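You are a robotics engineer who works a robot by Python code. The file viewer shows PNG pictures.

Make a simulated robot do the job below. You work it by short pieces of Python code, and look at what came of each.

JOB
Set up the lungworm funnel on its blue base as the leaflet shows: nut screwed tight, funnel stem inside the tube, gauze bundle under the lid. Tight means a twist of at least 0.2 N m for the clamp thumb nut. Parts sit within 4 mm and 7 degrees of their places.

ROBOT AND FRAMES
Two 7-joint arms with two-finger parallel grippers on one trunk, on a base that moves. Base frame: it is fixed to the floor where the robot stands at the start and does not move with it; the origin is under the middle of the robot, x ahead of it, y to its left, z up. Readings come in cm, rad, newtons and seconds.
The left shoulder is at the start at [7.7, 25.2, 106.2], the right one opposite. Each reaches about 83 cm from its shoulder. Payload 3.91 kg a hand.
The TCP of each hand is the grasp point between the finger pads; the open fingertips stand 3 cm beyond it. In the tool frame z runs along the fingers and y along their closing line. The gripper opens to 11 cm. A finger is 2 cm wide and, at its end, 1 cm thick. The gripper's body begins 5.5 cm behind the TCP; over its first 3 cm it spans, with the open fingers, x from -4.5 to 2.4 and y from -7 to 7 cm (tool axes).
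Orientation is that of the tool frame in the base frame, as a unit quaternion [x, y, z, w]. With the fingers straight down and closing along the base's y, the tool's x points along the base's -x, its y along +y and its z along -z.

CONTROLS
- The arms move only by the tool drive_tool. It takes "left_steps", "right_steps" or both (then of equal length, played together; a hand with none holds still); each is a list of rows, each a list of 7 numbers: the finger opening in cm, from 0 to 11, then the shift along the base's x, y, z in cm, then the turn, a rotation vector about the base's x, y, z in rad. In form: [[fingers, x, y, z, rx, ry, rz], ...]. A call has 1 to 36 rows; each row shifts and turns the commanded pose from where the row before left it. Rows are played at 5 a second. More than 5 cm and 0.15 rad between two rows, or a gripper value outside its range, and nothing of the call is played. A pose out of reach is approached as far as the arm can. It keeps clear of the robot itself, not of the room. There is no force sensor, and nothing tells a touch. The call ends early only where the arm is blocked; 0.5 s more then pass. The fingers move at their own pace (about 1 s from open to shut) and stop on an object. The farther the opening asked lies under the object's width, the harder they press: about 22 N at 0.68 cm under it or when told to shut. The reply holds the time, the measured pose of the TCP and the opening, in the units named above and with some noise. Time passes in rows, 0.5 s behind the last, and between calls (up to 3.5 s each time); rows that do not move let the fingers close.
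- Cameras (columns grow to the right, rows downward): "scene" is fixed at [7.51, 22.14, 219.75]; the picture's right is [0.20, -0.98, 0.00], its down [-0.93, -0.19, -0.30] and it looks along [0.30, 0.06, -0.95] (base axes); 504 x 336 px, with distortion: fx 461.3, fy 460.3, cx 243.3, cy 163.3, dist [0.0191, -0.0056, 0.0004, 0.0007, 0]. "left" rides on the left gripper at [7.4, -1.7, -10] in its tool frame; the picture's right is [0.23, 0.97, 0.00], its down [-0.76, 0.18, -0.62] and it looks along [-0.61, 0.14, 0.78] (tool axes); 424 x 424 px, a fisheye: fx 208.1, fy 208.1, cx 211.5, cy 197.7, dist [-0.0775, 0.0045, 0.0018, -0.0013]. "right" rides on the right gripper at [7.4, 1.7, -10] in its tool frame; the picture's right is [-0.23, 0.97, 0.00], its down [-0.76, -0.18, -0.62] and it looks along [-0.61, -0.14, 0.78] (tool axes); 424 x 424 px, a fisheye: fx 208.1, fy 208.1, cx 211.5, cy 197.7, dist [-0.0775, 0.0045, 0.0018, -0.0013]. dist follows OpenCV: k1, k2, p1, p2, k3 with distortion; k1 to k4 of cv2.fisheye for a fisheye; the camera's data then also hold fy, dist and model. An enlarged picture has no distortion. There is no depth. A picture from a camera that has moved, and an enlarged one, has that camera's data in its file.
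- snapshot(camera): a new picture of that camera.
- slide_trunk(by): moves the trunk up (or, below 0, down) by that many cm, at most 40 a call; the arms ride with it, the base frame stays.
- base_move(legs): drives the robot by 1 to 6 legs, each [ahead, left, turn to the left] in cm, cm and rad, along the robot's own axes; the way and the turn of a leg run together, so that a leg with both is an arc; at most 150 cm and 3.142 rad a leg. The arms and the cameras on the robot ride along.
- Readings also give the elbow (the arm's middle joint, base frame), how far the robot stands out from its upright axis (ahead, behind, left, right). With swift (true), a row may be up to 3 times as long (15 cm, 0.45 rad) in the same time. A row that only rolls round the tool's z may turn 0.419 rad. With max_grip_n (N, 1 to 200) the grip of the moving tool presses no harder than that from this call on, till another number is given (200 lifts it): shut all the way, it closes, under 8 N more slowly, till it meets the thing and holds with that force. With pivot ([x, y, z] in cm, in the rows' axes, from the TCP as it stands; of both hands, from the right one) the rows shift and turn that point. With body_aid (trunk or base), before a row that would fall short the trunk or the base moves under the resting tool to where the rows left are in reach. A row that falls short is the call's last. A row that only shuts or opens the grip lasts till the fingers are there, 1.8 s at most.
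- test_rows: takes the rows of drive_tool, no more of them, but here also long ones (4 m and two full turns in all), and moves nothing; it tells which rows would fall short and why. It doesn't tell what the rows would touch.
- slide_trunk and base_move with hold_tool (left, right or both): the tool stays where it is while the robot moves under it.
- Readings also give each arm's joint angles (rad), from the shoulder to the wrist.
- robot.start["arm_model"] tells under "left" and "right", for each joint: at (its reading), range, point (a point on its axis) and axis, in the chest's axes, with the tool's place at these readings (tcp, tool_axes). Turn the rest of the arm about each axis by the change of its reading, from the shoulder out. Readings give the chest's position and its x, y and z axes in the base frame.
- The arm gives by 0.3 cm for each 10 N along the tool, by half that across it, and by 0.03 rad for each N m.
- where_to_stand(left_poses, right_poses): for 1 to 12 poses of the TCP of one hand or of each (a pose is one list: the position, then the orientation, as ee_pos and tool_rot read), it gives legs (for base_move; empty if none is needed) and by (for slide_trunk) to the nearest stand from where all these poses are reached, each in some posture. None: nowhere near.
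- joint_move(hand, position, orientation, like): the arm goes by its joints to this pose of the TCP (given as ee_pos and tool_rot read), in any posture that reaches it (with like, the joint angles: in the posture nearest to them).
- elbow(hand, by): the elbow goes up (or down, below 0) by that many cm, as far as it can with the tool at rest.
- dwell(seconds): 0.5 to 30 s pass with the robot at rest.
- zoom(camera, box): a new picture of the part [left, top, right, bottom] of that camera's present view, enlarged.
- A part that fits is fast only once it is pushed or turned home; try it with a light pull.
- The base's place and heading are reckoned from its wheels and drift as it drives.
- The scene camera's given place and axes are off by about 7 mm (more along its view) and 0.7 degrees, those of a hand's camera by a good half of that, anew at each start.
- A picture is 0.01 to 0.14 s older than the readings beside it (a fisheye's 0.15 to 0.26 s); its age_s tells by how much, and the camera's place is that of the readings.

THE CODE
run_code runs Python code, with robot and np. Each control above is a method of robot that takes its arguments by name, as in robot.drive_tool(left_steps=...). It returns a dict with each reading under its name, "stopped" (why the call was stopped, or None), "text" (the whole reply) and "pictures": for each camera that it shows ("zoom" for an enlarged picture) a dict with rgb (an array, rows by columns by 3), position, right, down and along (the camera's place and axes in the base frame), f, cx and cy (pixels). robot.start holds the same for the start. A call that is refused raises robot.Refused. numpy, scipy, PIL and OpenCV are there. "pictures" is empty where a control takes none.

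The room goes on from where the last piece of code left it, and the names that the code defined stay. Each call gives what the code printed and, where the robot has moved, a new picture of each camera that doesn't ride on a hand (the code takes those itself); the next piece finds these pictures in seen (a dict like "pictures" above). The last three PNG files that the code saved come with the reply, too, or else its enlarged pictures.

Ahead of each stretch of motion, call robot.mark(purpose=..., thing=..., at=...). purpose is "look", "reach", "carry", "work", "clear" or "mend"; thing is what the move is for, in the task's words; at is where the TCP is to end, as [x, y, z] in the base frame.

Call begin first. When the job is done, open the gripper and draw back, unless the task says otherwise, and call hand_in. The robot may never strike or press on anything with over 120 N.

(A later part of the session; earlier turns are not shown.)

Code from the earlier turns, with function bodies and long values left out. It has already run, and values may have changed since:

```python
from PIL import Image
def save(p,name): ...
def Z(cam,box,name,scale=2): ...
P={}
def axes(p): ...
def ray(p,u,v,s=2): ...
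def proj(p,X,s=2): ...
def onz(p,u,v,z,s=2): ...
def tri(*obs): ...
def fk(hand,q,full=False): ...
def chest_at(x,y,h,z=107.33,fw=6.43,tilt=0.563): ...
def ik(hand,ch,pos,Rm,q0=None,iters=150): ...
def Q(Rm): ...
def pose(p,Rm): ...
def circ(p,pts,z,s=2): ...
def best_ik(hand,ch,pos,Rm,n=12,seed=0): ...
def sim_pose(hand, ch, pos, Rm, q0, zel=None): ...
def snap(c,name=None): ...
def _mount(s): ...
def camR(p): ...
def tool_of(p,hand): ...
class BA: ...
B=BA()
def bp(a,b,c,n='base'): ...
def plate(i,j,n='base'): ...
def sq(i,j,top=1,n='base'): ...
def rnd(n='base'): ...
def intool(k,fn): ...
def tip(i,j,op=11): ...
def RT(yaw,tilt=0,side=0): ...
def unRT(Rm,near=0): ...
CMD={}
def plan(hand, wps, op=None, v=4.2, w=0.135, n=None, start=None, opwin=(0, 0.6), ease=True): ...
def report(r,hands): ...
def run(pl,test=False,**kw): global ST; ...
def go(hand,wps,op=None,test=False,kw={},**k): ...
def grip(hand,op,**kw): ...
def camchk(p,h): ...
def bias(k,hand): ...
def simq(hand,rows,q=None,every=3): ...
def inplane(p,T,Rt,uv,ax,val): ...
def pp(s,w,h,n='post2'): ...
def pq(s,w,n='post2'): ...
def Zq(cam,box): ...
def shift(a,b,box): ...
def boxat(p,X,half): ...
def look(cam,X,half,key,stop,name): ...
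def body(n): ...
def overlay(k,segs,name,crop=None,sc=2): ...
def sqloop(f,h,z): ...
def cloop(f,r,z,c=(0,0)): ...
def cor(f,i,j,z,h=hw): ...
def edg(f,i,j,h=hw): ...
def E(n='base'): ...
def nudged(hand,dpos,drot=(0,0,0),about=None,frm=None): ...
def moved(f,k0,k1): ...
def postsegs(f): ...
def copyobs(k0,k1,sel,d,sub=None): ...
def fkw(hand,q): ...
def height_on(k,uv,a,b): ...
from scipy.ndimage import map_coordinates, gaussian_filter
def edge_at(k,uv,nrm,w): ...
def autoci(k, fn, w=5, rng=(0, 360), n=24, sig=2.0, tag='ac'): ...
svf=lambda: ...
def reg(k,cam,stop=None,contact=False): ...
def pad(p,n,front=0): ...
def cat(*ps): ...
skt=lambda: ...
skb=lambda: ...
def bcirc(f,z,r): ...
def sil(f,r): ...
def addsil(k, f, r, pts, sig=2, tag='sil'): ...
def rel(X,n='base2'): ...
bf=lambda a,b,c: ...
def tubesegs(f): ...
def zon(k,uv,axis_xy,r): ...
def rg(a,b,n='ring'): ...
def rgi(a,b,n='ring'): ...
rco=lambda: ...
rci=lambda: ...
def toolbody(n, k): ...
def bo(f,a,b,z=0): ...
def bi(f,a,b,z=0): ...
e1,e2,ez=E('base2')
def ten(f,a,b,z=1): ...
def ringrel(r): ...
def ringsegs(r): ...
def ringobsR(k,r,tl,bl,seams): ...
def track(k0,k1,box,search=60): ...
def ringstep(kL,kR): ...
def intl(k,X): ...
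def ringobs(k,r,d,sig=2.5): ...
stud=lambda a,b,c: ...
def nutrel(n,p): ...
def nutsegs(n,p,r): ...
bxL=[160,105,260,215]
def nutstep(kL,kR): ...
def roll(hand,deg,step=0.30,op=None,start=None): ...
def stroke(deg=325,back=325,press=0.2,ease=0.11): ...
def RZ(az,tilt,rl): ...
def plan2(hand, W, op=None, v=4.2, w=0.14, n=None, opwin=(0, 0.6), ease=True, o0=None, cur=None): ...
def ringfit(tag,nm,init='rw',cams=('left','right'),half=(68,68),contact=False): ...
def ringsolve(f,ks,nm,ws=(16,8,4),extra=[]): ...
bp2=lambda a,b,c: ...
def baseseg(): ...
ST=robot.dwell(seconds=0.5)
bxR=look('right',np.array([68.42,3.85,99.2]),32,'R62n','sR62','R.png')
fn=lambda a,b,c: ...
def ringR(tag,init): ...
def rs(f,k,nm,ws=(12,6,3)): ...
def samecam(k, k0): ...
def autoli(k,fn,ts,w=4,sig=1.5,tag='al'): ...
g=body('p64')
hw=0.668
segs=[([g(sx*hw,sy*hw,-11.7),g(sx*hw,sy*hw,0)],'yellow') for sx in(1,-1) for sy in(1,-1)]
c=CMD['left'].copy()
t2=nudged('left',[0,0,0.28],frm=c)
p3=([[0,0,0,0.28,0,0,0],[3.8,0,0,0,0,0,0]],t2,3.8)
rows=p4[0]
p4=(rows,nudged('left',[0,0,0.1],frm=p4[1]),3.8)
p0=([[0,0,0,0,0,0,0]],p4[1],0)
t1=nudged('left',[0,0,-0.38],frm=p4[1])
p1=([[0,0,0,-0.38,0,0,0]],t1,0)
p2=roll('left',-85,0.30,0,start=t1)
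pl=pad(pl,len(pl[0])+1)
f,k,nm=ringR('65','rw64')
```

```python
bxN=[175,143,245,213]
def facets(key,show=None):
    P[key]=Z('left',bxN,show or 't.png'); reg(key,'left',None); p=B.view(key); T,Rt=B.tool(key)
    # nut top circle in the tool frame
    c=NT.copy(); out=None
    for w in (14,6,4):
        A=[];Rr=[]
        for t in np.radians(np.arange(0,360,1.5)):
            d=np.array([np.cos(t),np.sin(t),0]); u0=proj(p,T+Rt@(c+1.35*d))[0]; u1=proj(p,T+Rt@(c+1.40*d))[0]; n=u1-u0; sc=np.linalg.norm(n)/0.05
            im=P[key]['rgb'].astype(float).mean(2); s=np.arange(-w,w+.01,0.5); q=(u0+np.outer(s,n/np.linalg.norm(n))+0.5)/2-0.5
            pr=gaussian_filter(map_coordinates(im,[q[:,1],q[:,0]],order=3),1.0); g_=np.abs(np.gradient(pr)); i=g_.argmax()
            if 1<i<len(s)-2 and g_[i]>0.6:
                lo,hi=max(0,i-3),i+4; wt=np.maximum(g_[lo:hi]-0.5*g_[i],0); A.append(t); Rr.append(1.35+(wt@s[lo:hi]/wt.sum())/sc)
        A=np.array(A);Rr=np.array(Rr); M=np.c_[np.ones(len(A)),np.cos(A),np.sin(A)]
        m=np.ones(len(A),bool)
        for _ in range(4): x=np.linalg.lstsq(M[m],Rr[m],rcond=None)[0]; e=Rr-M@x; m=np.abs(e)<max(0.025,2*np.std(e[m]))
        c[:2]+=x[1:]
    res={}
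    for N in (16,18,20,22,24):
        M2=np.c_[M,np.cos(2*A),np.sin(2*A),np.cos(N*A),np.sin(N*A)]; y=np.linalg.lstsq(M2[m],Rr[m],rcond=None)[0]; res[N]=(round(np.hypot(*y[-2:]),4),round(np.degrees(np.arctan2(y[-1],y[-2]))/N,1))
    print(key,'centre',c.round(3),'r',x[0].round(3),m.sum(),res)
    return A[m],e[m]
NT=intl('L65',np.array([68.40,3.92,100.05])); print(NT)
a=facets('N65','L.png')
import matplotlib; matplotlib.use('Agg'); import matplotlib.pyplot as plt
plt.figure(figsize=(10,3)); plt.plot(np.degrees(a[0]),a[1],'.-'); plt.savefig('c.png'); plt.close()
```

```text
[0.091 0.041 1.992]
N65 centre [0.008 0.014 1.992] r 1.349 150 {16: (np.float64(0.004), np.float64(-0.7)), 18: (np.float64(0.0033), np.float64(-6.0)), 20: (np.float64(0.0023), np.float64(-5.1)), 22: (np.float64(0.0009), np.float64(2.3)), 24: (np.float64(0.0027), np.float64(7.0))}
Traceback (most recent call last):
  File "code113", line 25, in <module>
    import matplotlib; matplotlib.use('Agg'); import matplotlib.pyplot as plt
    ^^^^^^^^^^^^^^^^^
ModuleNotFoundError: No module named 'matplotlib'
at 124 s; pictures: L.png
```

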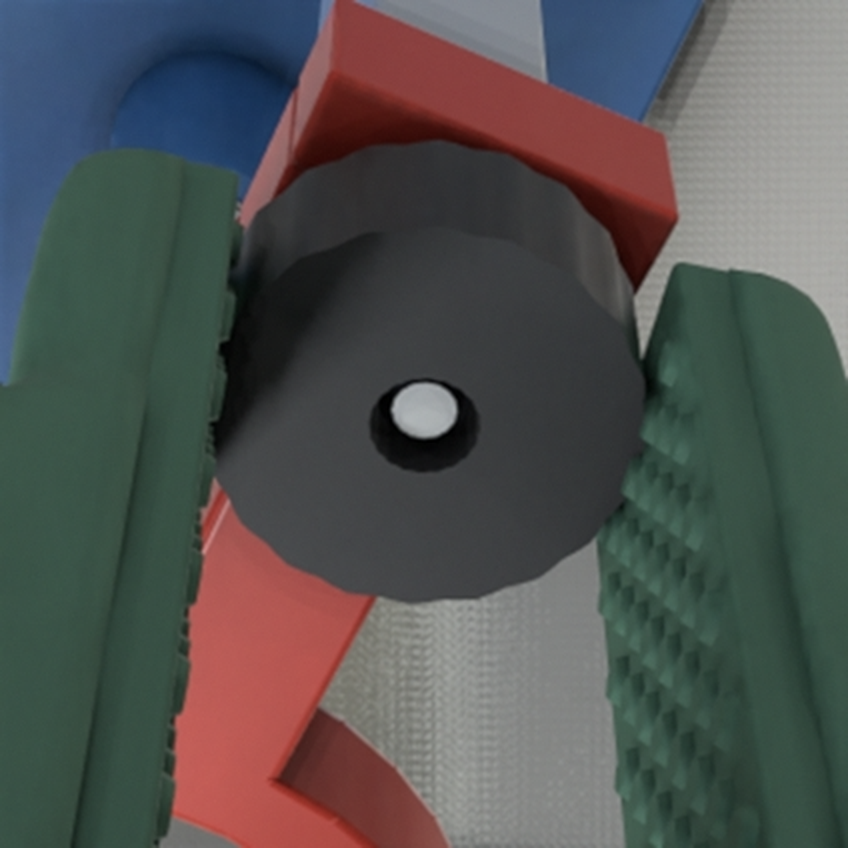

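```python
def spec(a,Ns=range(10,40)):
    A,e=a; out={}
    for N in Ns:
        y=np.linalg.lstsq(np.c_[np.ones(len(A)),np.cos(2*A),np.sin(2*A),np.cos(N*A),np.sin(N*A)],e,rcond=None)[0]; out[N]=(round(float(np.hypot(*y[-2:])),4),round(float(np.degrees(np.arctan2(y[-1],y[-2]))/N),1))
    return out
print(spec(a)); print(np.degrees(a[0]).round(0))
NT=np.array([0.008,0.014,1.992])
p2=roll('left',-40,0.22,0); pl=pad(p2,len(p2[0])+1)
r=run({'left':pl})
f,k,nm=ringR('66','rw65'); samecam(k,'R62'); rs(f,k,nm)
a=facets('N66','L.png'); print(spec(a,range(14,24))); P['R66n']=Z('right',bxR,'c.png')
```

```text
{10: (0.0011, -4.5), 11: (0.0013, 11.6), 12: (0.0032, 9.0), 13: (0.0033, 10.0), 14: (0.002, -6.8), 15: (0.0022, -5.3), 16: (0.004, -0.7), 17: (0.0047, 6.5), 18: (0.0033, -5.9), 19: (0.001, 0.3), 20: (0.0023, -5.1), 21: (0.0012, 2.3), 22: (0.0009, 1.9), 23: (0.0025, 1.0), 24: (0.0028, 6.8), 25: (0.0022, -1.6), 26: (0.0028, 5.9), 27: (0.0034, -5.3), 28: (0.002, 4.0), 29: (0.0021, 1.1), 30: (0.0027, -2.0), 31: (0.0028, -0.0), 32: (0.0012, -4.5), 33: (0.002, -4.3), 34: (0.0013, 1.9), 35: (0.003, 2.3), 36: (0.0018, -2.7), 37: (0.001, -3.7), 38: (0.0006, -0.7), 39: (0.0007, -0.1)}
[ 24.  26.  27.  36.  38.  39.  40.  42.  44.  46.  48.  50.  51.  53.  54.  56.  57.  58.  60.  63.  64.  66.  68.  69.  70.  72.  74.  75.  80.
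  81.  82.  84.  86.  87.  90.  92.  93.  94.  99. 101. 102. 104. 105. 106. 108. 111. 112. 114. 115. 117. 119. 120. 122. 123. 134. 135. 136. 138.
 140. 141. 142. 144. 146. 147. 148. 150. 152. 153. 154. 156. 158. 159. 160. 162. 164. 165. 166. 168. 170. 171. 172. 174. 176. 177. 178. 180. 182.
 183. 186. 188. 197. 198. 200. 201. 206. 243. 244. 246. 248. 249. 250. 252. 254. 255. 256. 258. 260. 261. 262. 264. 266. 267. 268. 270. 272. 273.
 274. 276. 278. 279. 282. 284. 285. 286. 288. 294. 296. 297. 298. 300. 302. 303. 304. 306. 308. 309. 310. 312. 314. 315. 316. 318. 320. 322. 326.
 327. 328. 330. 332. 333.]
left cmd [  68.481    3.843  101.81  -108.      -0.       0.   ] meas-cmd [-0.181  0.067  0.4   -0.072  0.093 -0.067] open 2.58 
  q [2.44, 0.201, -1.529, 1.473, 1.864, -1.698, -0.691] elbow [54.33, 31.15, 116.53]
t 125.3 stopped None chest [24.32, -1.17, 107.28]
rms 0.61 79
rms 0.61 79
rms 0.5 76
ring centre rel [-0.21 -7.92 17.1 ] hub [ 0.09  0.11 17.09] twist -2.1 normal [-0.2  0. ]
N66 centre [-0.028 -0.031  1.992] r 1.34 201 {16: (np.float64(0.0005), np.float64(1.2)), 18: (np.float64(0.0038), np.float64(-8.6)), 20: (np.float64(0.006), np.float64(-8.3)), 22: (np.float64(0.0036), np.float64(7.0)), 24: (np.float64(0.0017), np.float64(-0.9))}
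{14: (0.0018, 7.6), 15: (0.0009, -8.2), 16: (0.0005, 1.2), 17: (0.0005, -10.1), 18: (0.0038, -8.6), 19: (0.002, -2.1), 20: (0.006, -8.3), 21: (0.0021, 4.6), 22: (0.0035, 7.0), 23: (0.0018, 1.3)}
at 125 s; pictures: scene, R.png, L.png, c.png
```

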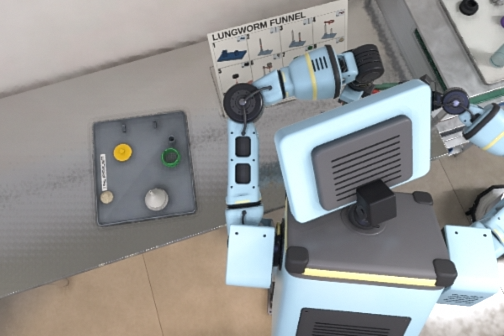

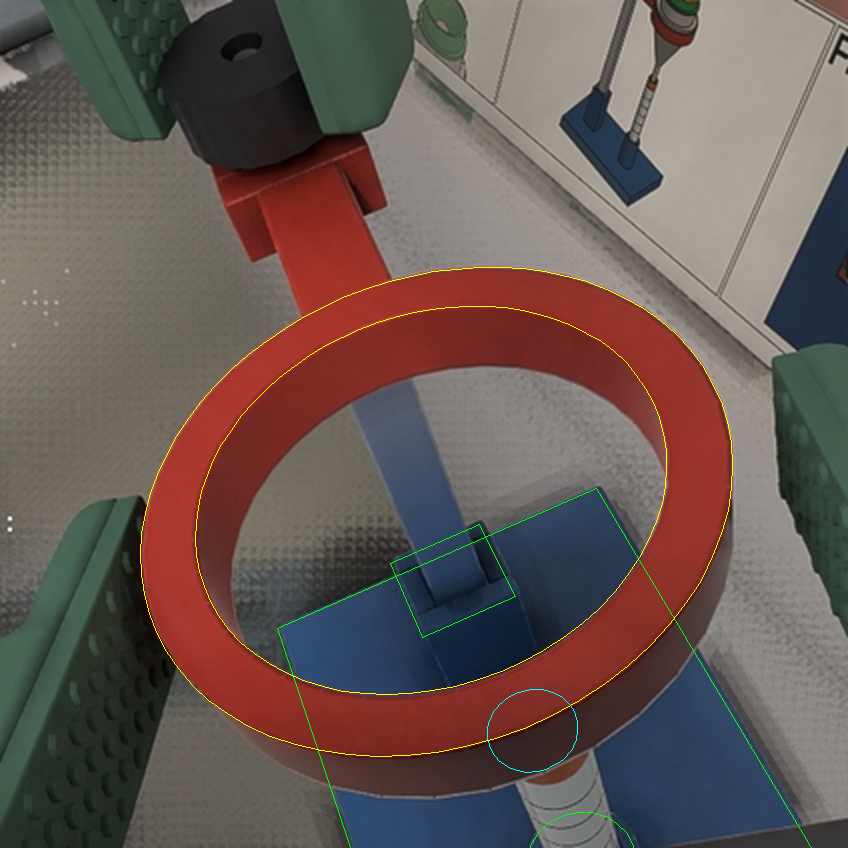

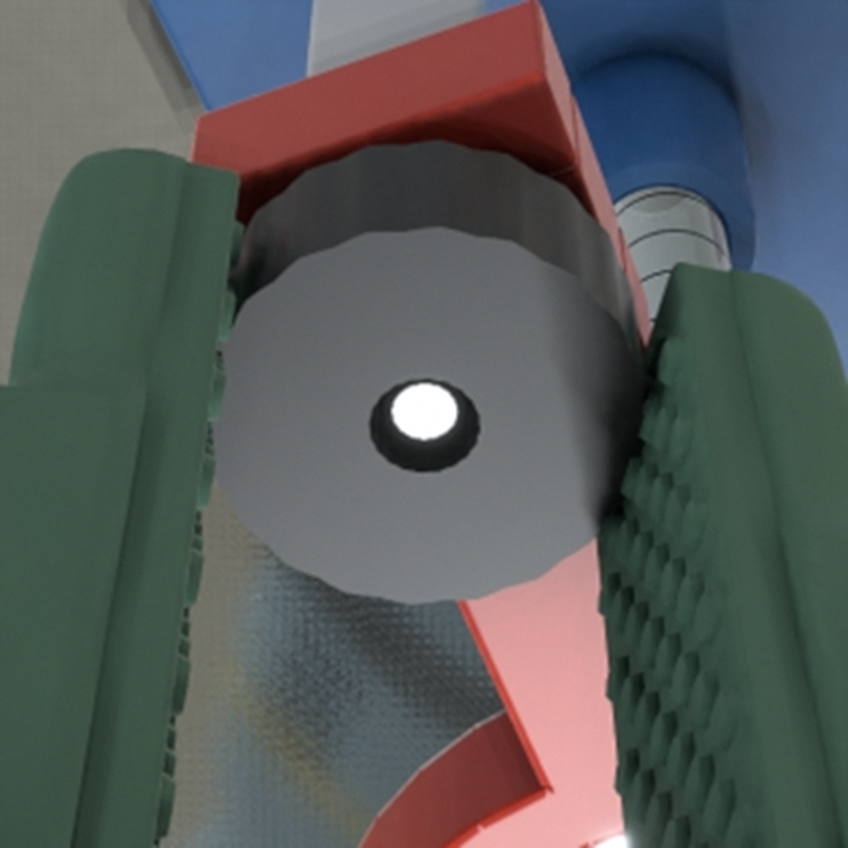

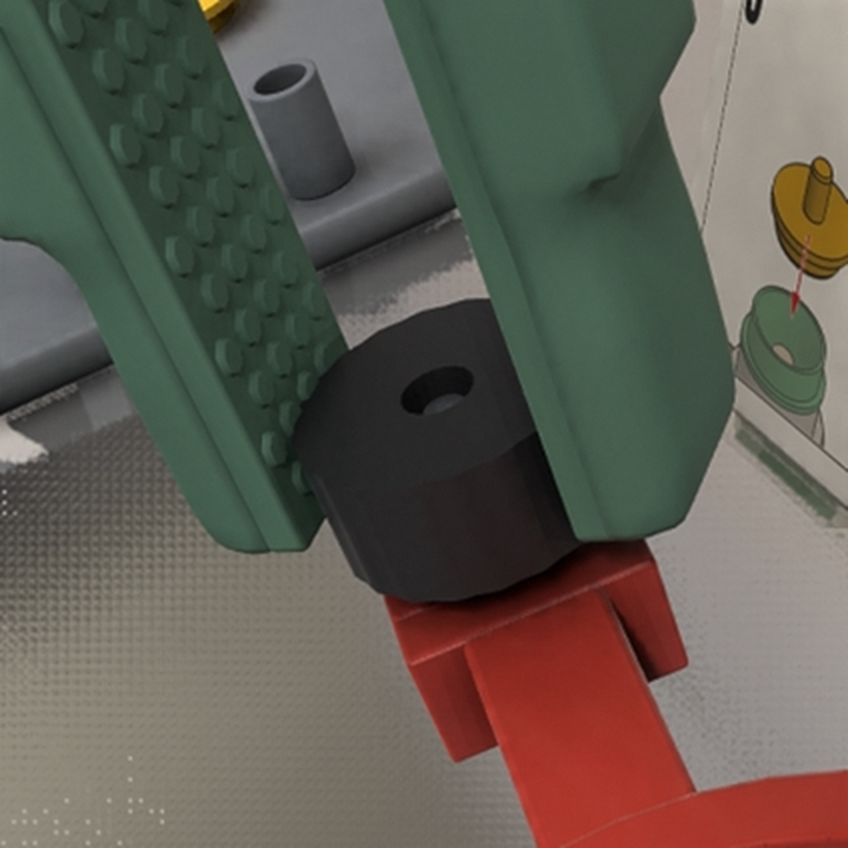

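```python
def step(tag,prev,deg):
    p2=roll('left',-deg,0.22,0); pl=pad(p2,len(p2[0])+1)
    r=run({'left':pl})
    f,k,nm=ringR(tag,'rw'+prev); samecam(k,'R62'); rs(f,k,nm)
    a=facets('N'+tag,'L.png')
    im=Image.new('RGB',(1000,1000))
    for i,kk in enumerate(('N'+prev,'N'+tag)):
        x=Image.fromarray(P[kk]['rgb'].astype(np.uint8)).crop((90,50,340,310)); x=x.point(lambda v:255*(v/255)**0.6)
        im.paste(x.crop((0,10,250,90)).resize((1000,320),Image.LANCZOS).crop((0,20,1000,270)),(0,250*i)); im.paste(x.crop((0,197,250,260)).resize((1000,250),Image.LANCZOS),(0,500+250*i))
    im.save('c.png')
step('67','66',45)
```

```text
left cmd [  68.481    3.843  101.81  -153.      -0.       0.   ] meas-cmd [-0.181  0.077  0.35   0.294  0.165  0.196] open 2.61 
  q [2.386, 0.199, -1.459, 1.477, 1.808, -1.747, -1.456] elbow [55.16, 31.15, 115.06]
t 126.6 stopped None chest [24.34, -1.11, 107.39]
rms 0.87 76
rms 0.6 78
rms 0.44 75
ring centre rel [-0.31 -7.9  17.13] hub [ 0.09  0.13 17.09] twist -2.9 normal [-0.1  0.3]
N67 centre [-0.045 -0.031  1.992] r 1.341 220 {16: (np.float64(0.0016), np.float64(-6.1)), 18: (np.float64(0.0029), np.float64(5.6)), 20: (np.float64(0.0074), np.float64(4.7)), 22: (np.float64(0.0038), np.float64(5.2)), 24: (np.float64(0.0026), np.float64(-3.4))}
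at 127 s; pictures: scene, R.png, L.png, c.png
```

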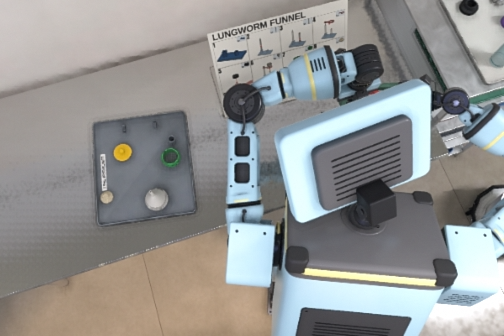

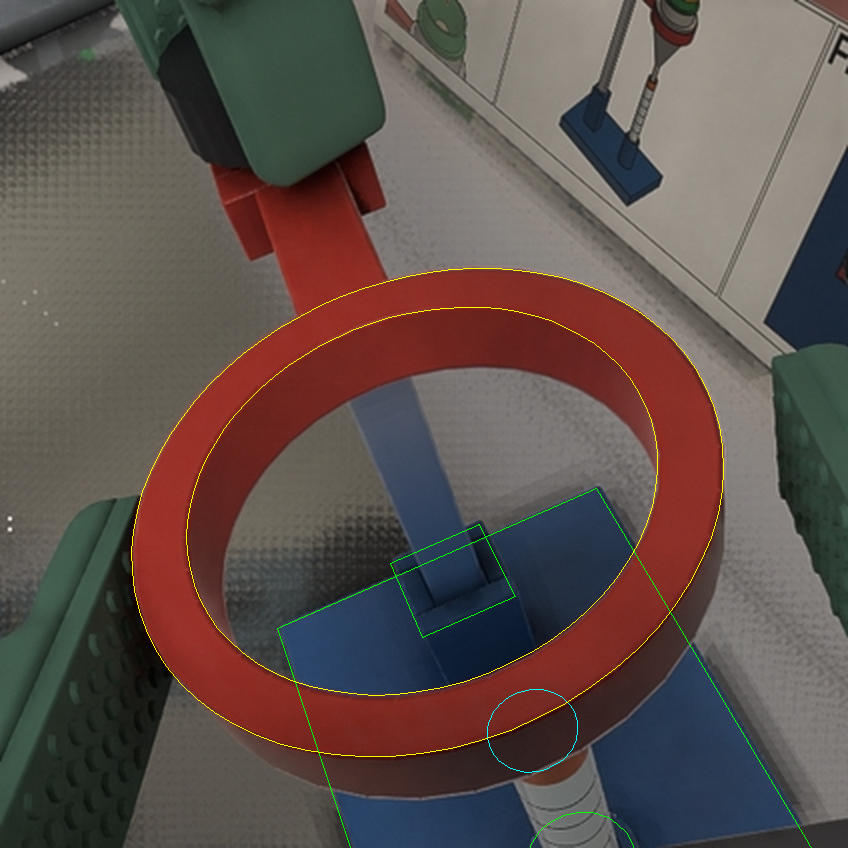

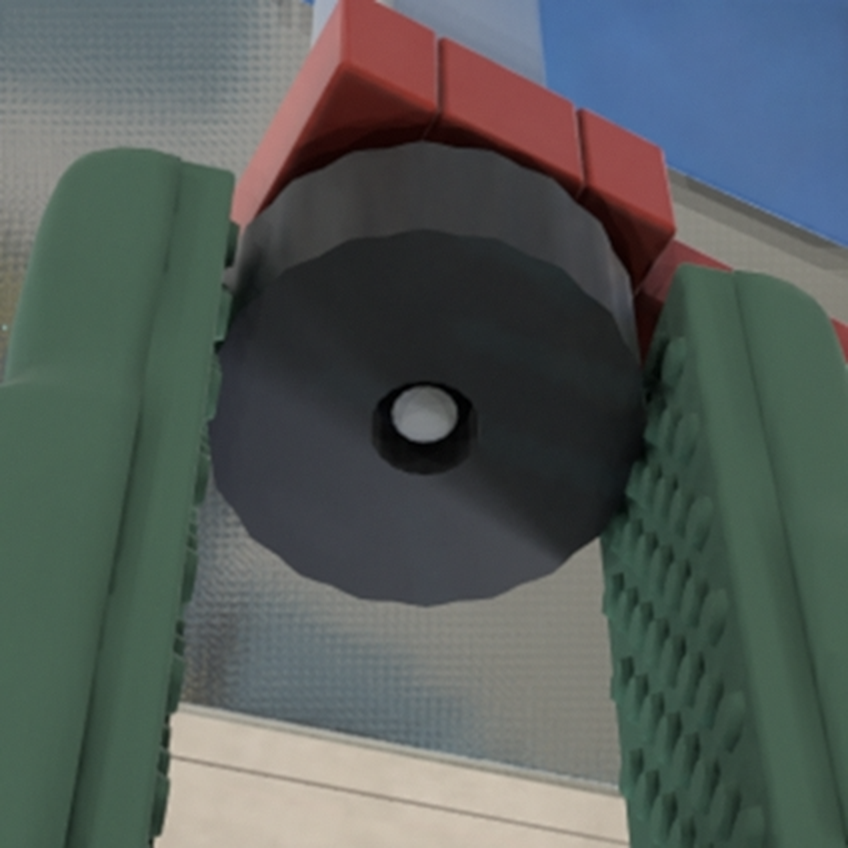

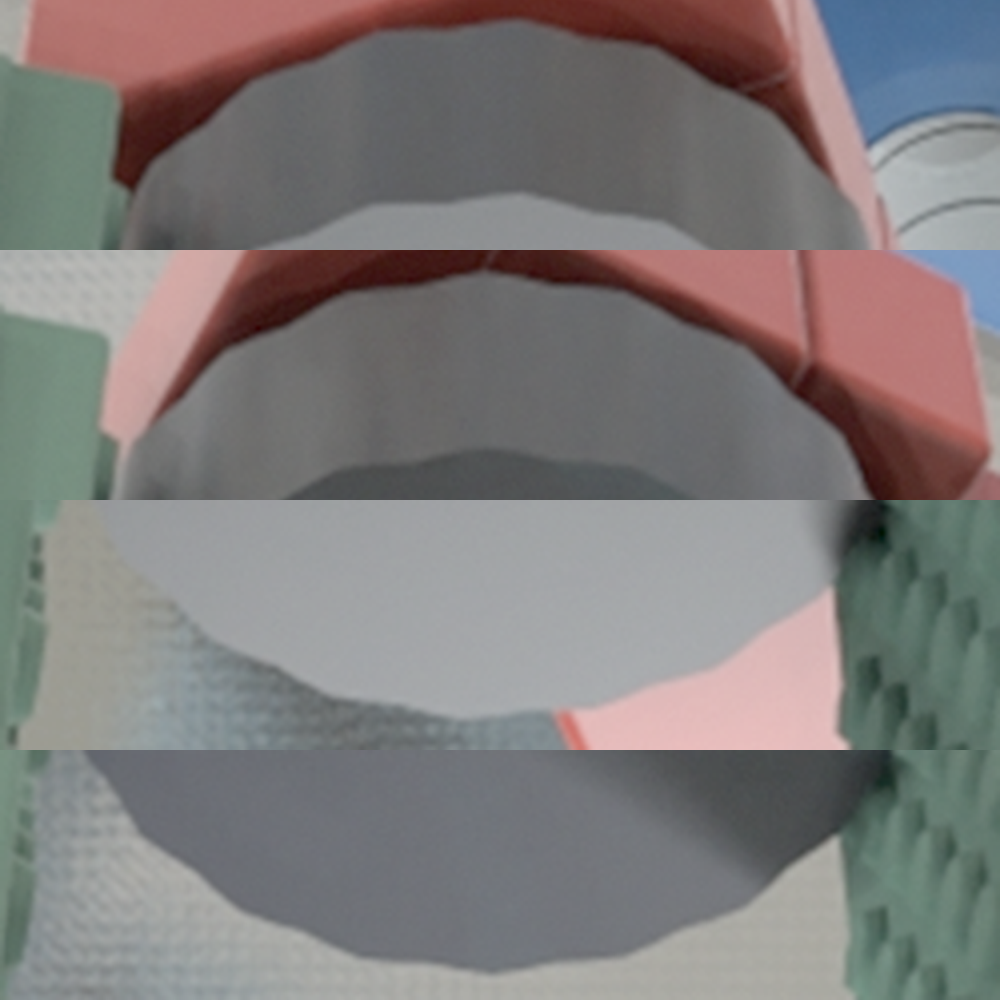

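```python
step('68','67',27); print(ST['text'][:700])
```

```text
left cmd [  68.481    3.843  101.81  -180.      -0.       0.   ] meas-cmd [-0.101  0.037  0.35   0.802  0.115  0.114] open 2.58 
  q [2.368, 0.195, -1.433, 1.477, 1.787, -1.772, -1.913] elbow [55.16, 30.96, 114.56]
t 127.5 stopped None chest [24.47, -1.21, 107.25]
rms 0.74 79
rms 0.62 79
rms 0.47 75
ring centre rel [-0.33 -7.89 17.12] hub [ 0.09  0.13 17.1 ] twist -2.9 normal [-0.1  0.2]
N68 centre [-0.098 -0.006  1.992] r 1.35 206 {16: (np.float64(0.0038), np.float64(-6.1)), 18: (np.float64(0.0048), np.float64(6.7)), 20: (np.float64(0.0057), np.float64(4.5)), 22: (np.float64(0.0043), np.float64(4.5)), 24: (np.float64(0.0028), np.float64(-2.6))}
clock: 127.5
left_ee_pos: [68.38, 3.88, 102.16]
left_tool_rot: [1.0, 0.007, -0.001, 0.001]
left_opening: 2.58
left_joint angles: [2.368, 0.195, -1.433, 1.477, 1.787, -1.772, -1.913]
left_elbow: [55.16, 30.96, 114.56]
right_ee_pos: [70.82, -5.79, 98.25]
right_tool_rot: [0.569, 0.588, 0.399, -0.413]
right_opening: 8.28
right_joint angles: [1.925, 0.925, -1.342, 1.873, -0.784, 0.717, -0.965]
right_elbow: [53.2, -48.53, 102.37]
left joints allow a turn about the tool's z of: [1.047, -5.236]
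trunk travel left (down, up): [-32.5, 18.9]
robot x, y, heading: [18.4, -1.74, 0.099]
stands out: [60.4, 31.2, 35.3, 57.3]
chest position: [24.47, -1.21, 107.25]
chest axes: [[0.841, 0.0875, -0.5339], [-0.103
at 127 s; pictures: scene, R.png, L.png, c.png
```

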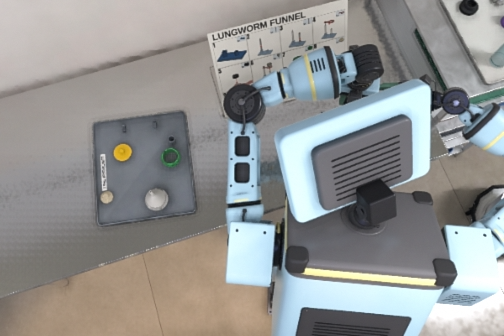

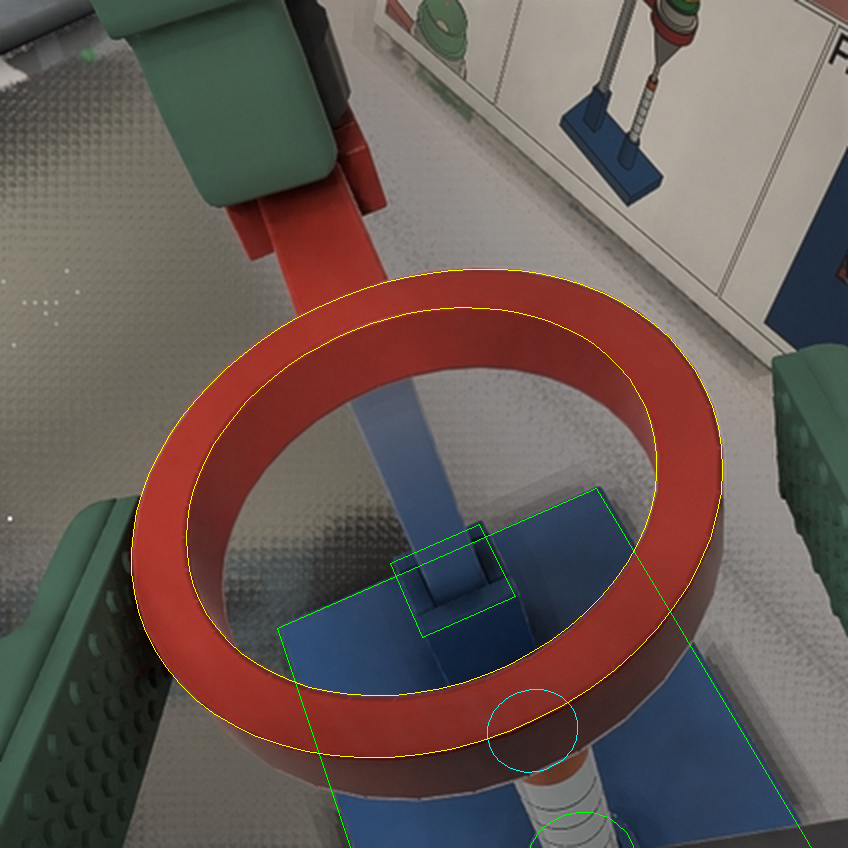

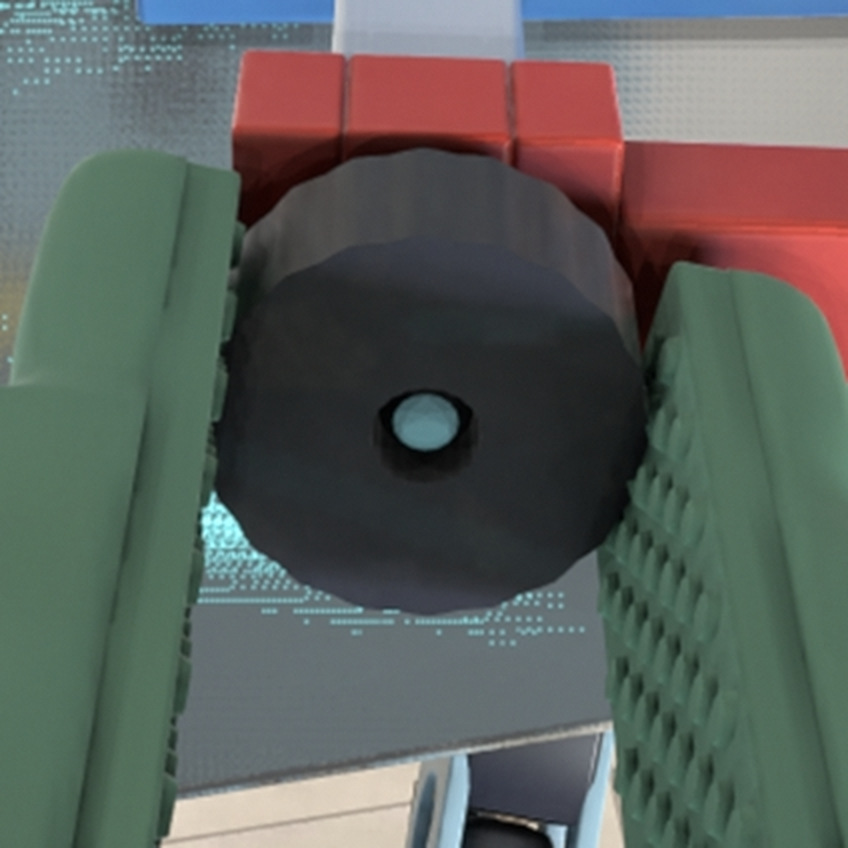

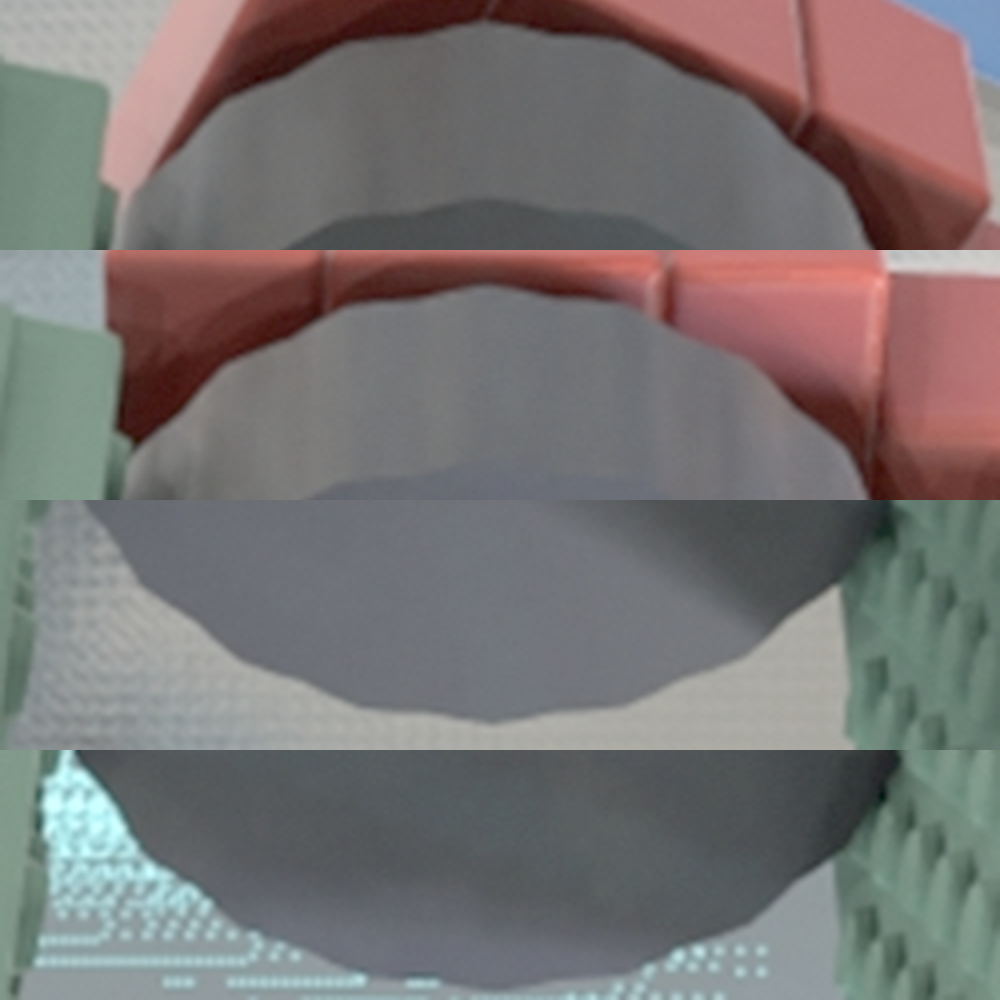

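```python
step('69','68',12)
```

```text
left cmd [  68.481    3.843  101.81  -192.      -0.       0.   ] meas-cmd [-0.041  0.007  0.23   0.408 -0.228 -0.023] open 2.62 
  q [2.353, 0.197, -1.426, 1.485, 1.773, -1.772, -2.122] elbow [55.26, 30.81, 114.25]
t 128.4 stopped None chest [24.27, -1.13, 107.51]
rms 0.74 79
rms 0.63 80
rms 0.5 76
ring centre rel [-0.35 -7.89 17.06] hub [ 0.09  0.14 17.04] twist -3.1 normal [-0.1  0.1]
N69 centre [-0.073 -0.015  1.992] r 1.353 217 {16: (np.float64(0.0014), np.float64(6.2)), 18: (np.float64(0.0023), np.float64(-6.4)), 20: (np.float64(0.0102), np.float64(-5.1)), 22: (np.float64(0.0033), np.float64(-6.6)), 24: (np.float64(0.0027), np.float64(0.5))}
at 128 s; pictures: scene, R.png, L.png, c.png
```

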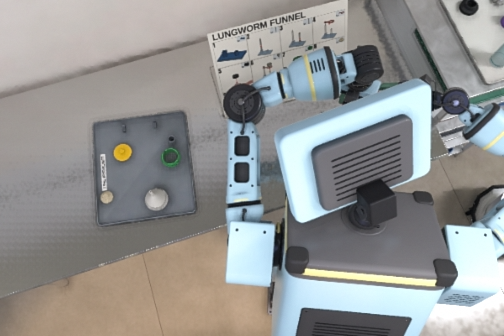

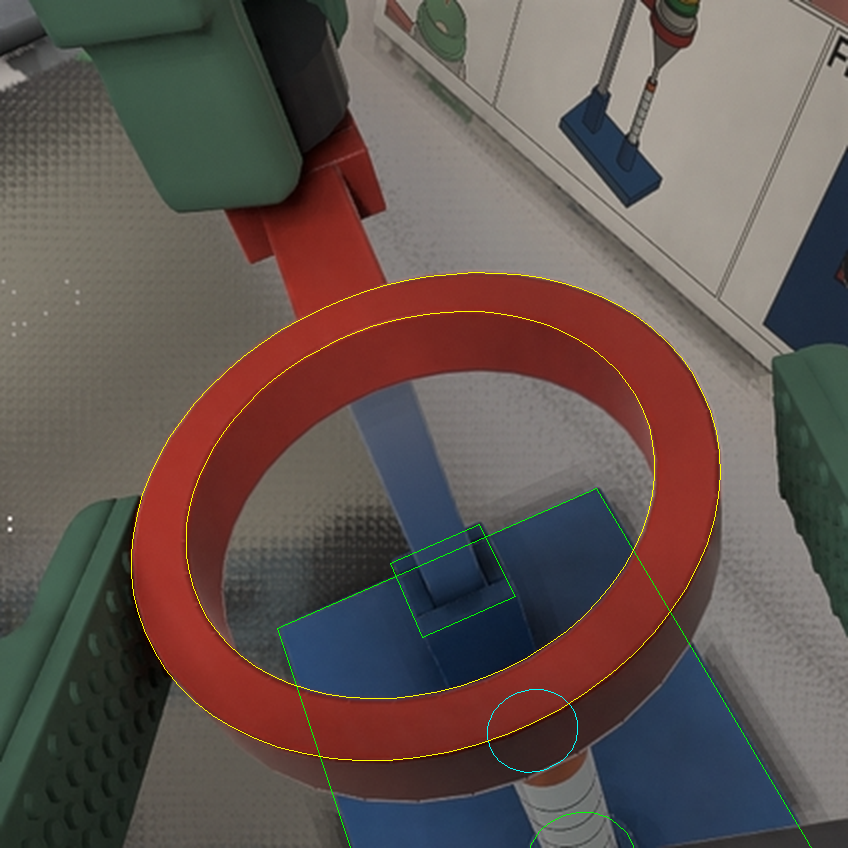

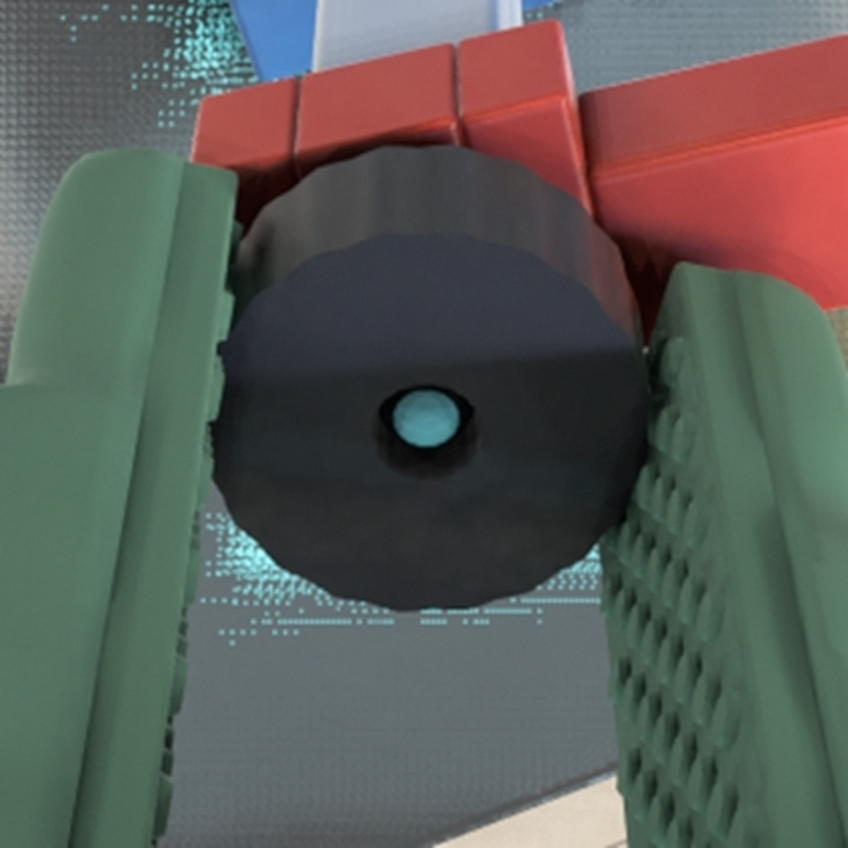

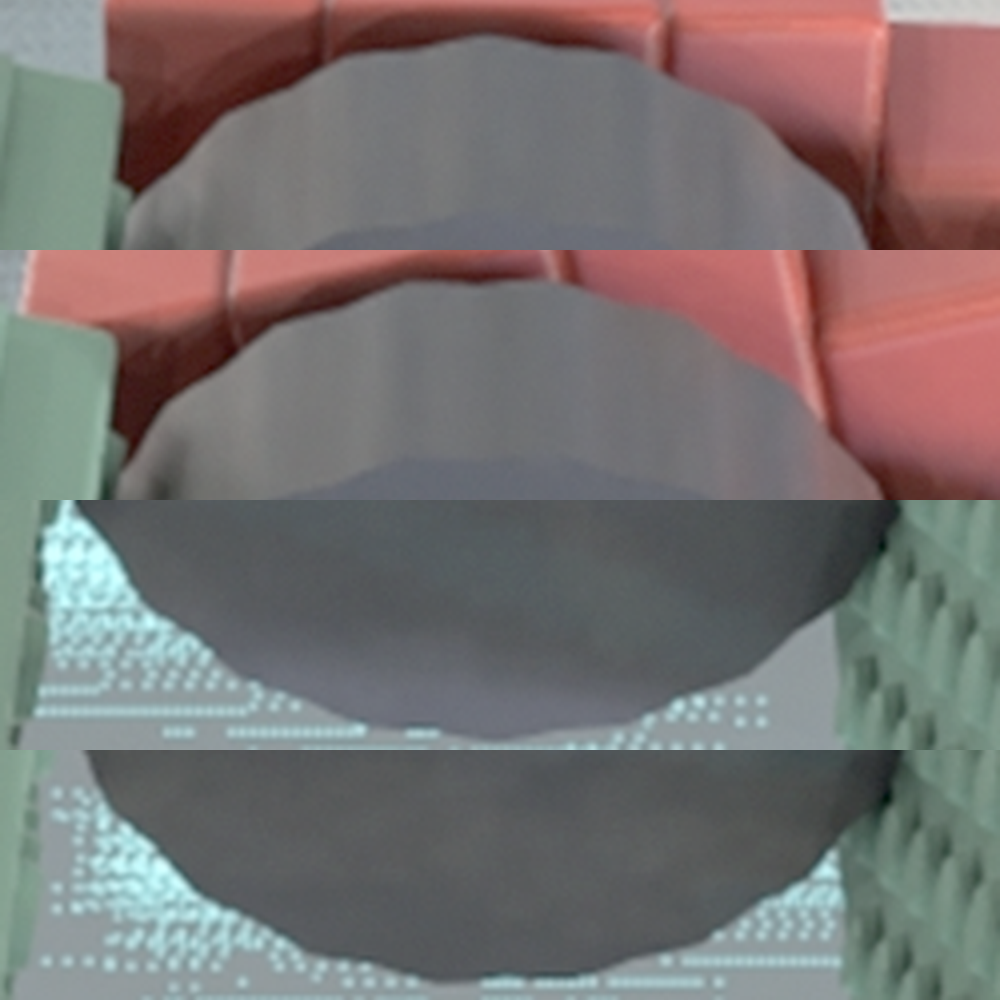

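```python
P['L69w']=Z('left',[130,20,290,180],'t.png'); reg('L69w','left',None)
look('right',np.array([34.03,54.69,85.5]),24,'R69f','sR62','a.png')
for k,n in(('L28f','b.png'),('L39f','c.png')):
    Image.fromarray(P[k]['rgb'].astype(np.uint8)).resize((848,848),Image.LANCZOS).save(n); print(k,P[k]['position'],k in B.pic)
print([k for k in P], B['stem'])
```

```text
L28f [46.45 55.17 97.44] True
L39f [22.97 56.35 97.59] True
['Lt0', 'St0', 'St1', 'L1', 'L2', 'R1', 'Sb', 'Sc', 'Rc', 'Lc', 'Sb2', 'St2', 'L1b', 'R1b', 'St3', 'L1t', 'L1u', 'L1f', 'R1f', 'L2a', 'L2b', 'L2c', 'L2d', 'L2e', 'St4', 'L3a', 'L3b', 'Sx', 'Sy', 'Rx', 'L4', 'R4', 'R1full', 'L1full', 'S0', 'L4a', 'L4b', 'Sz', 'L5a', 'L5b', 'L6a', 'L6b', 'L7a', 'L7b', 'L8b', 'L9b', '_t', 'L10', 'R10', 'L11', 'R11', 'L12', 'R12', 'L13', 'R13', 'L14', 'R14', 'L15', 'R15', 'L16', 'R16', 'L17', 'R17', 'L18', 'R18', 'L19', 'L20', 'R20', 'L20s', 'L20r', 'L20l', 'L21', 'L22', 'R22', 'R22w', 'L23', 'R23', 'L24', 'R24', 'L25', 'R25', 'L26', 'R26', 'R27', 'L27', 'L28', 'R28', 'L28f', 'L28n', 'L28s', 'L29', 'L30', 'L31', 'R31', 'L32', 'R32', 'L33', 'R33', 'L34', 'R34', 'L35', 'R35', 'L36', 'R36', 'L37', 'R37', 'L38', 'R38', 'L39', 'R39', 'L39f', 'L40', 'L41', 'L42', 'R42', 'L43', 'R43', 'L44', 'R44', 'L45', 'R45', 'L46', 'R46', 'L47', 'R47', 'L48', 'R48', 'L49', 'R49', 'L50', 'R50', 'R50w', 'L60', 'L61', 'R61', 'L62', 'R62', 'L62n', 'R62n', 'R63', 'L63', 'R63n', 'R64', 'L64', 'R64n', 'R65', 'L65', 'R65n', 'N65', 'R66', 'N66', 'R66n', 'R67', 'N67', 'R68', 'N68', 'R69', 'N69', 'L69w', 'R69f'] [34.031 54.694 91.318]
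at 128 s; pictures: a.png, b.png, c.png
```

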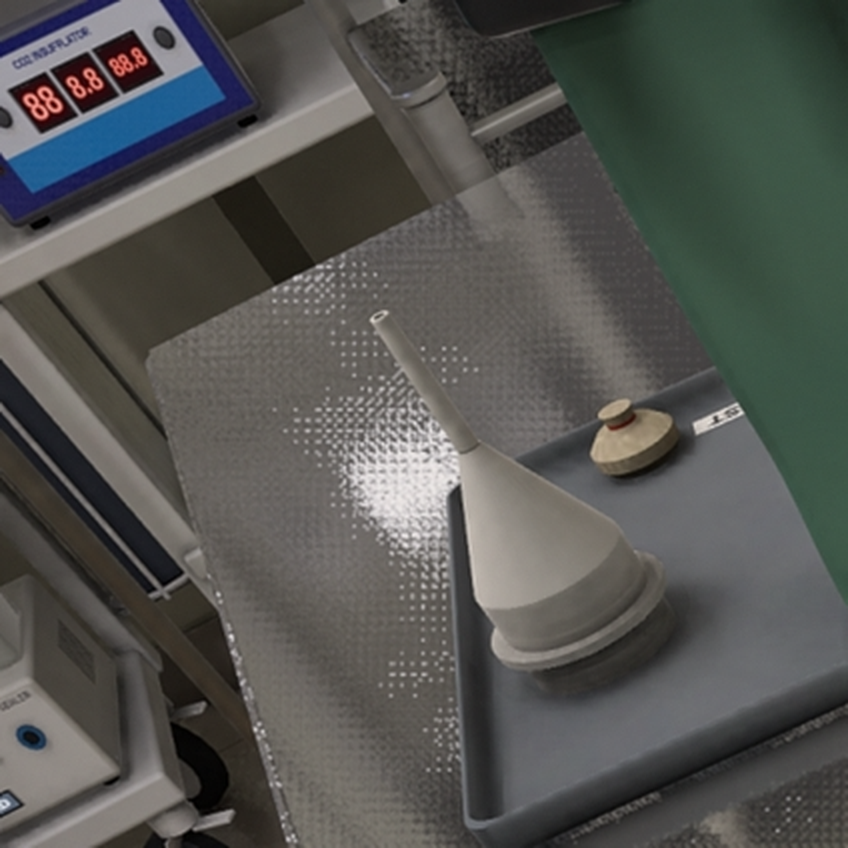

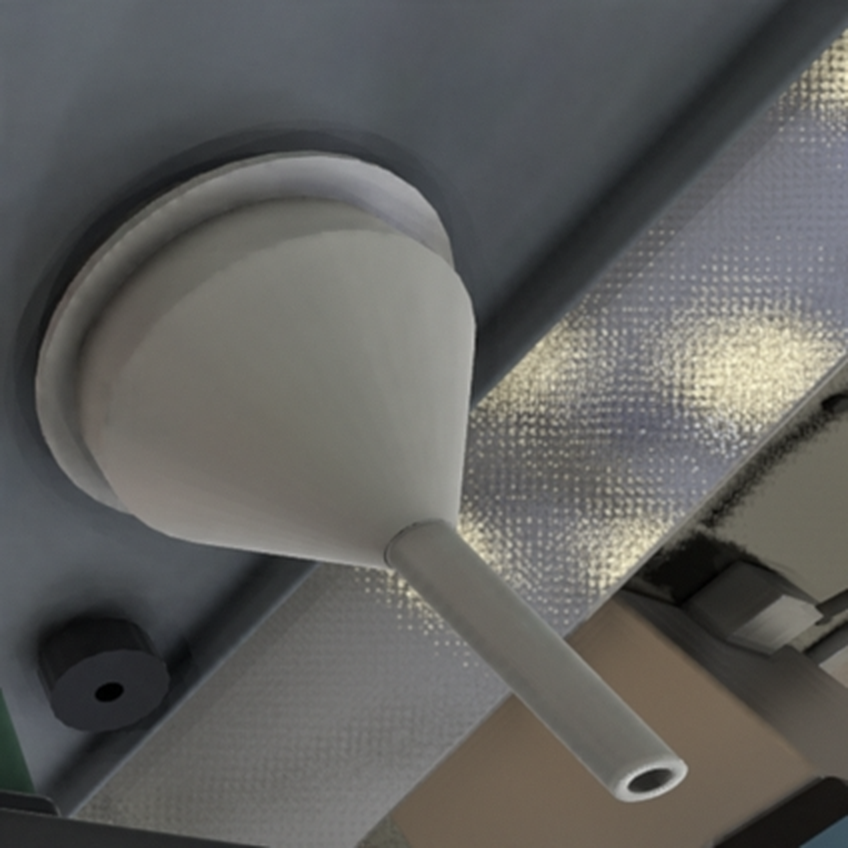

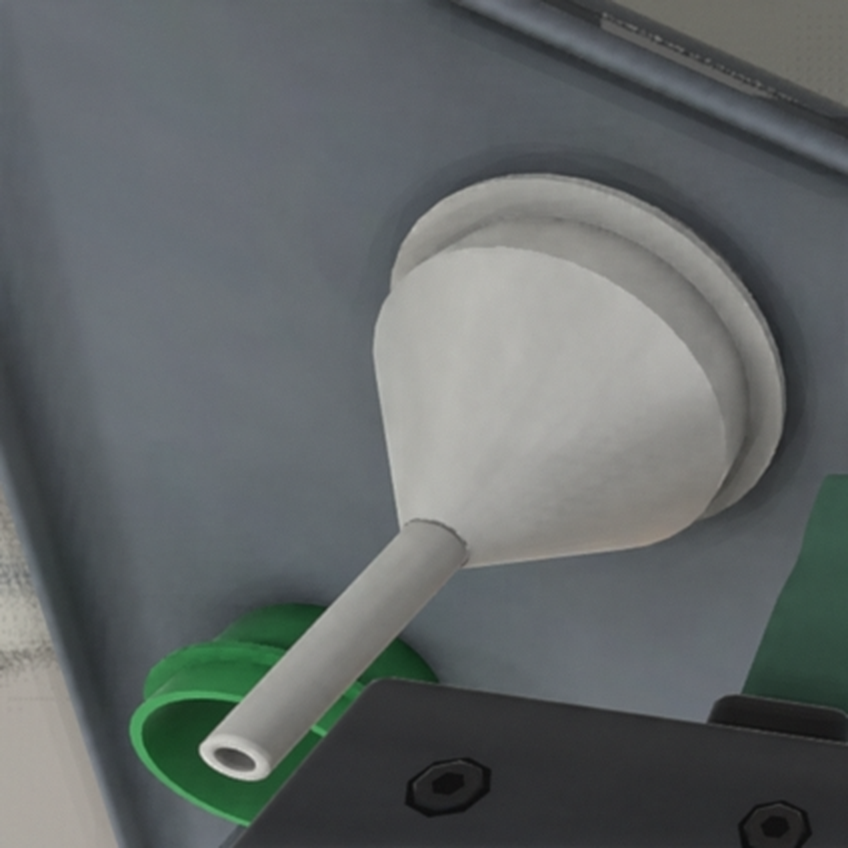

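```python
_=Z('right',[215,45,275,125],'a.png'); _=Z('right',[252,55,345,135],'b.png'); _=Z('right',[262,100,332,170],'c.png')
```

```text
at 128 s; pictures: a.png, b.png, c.png
```

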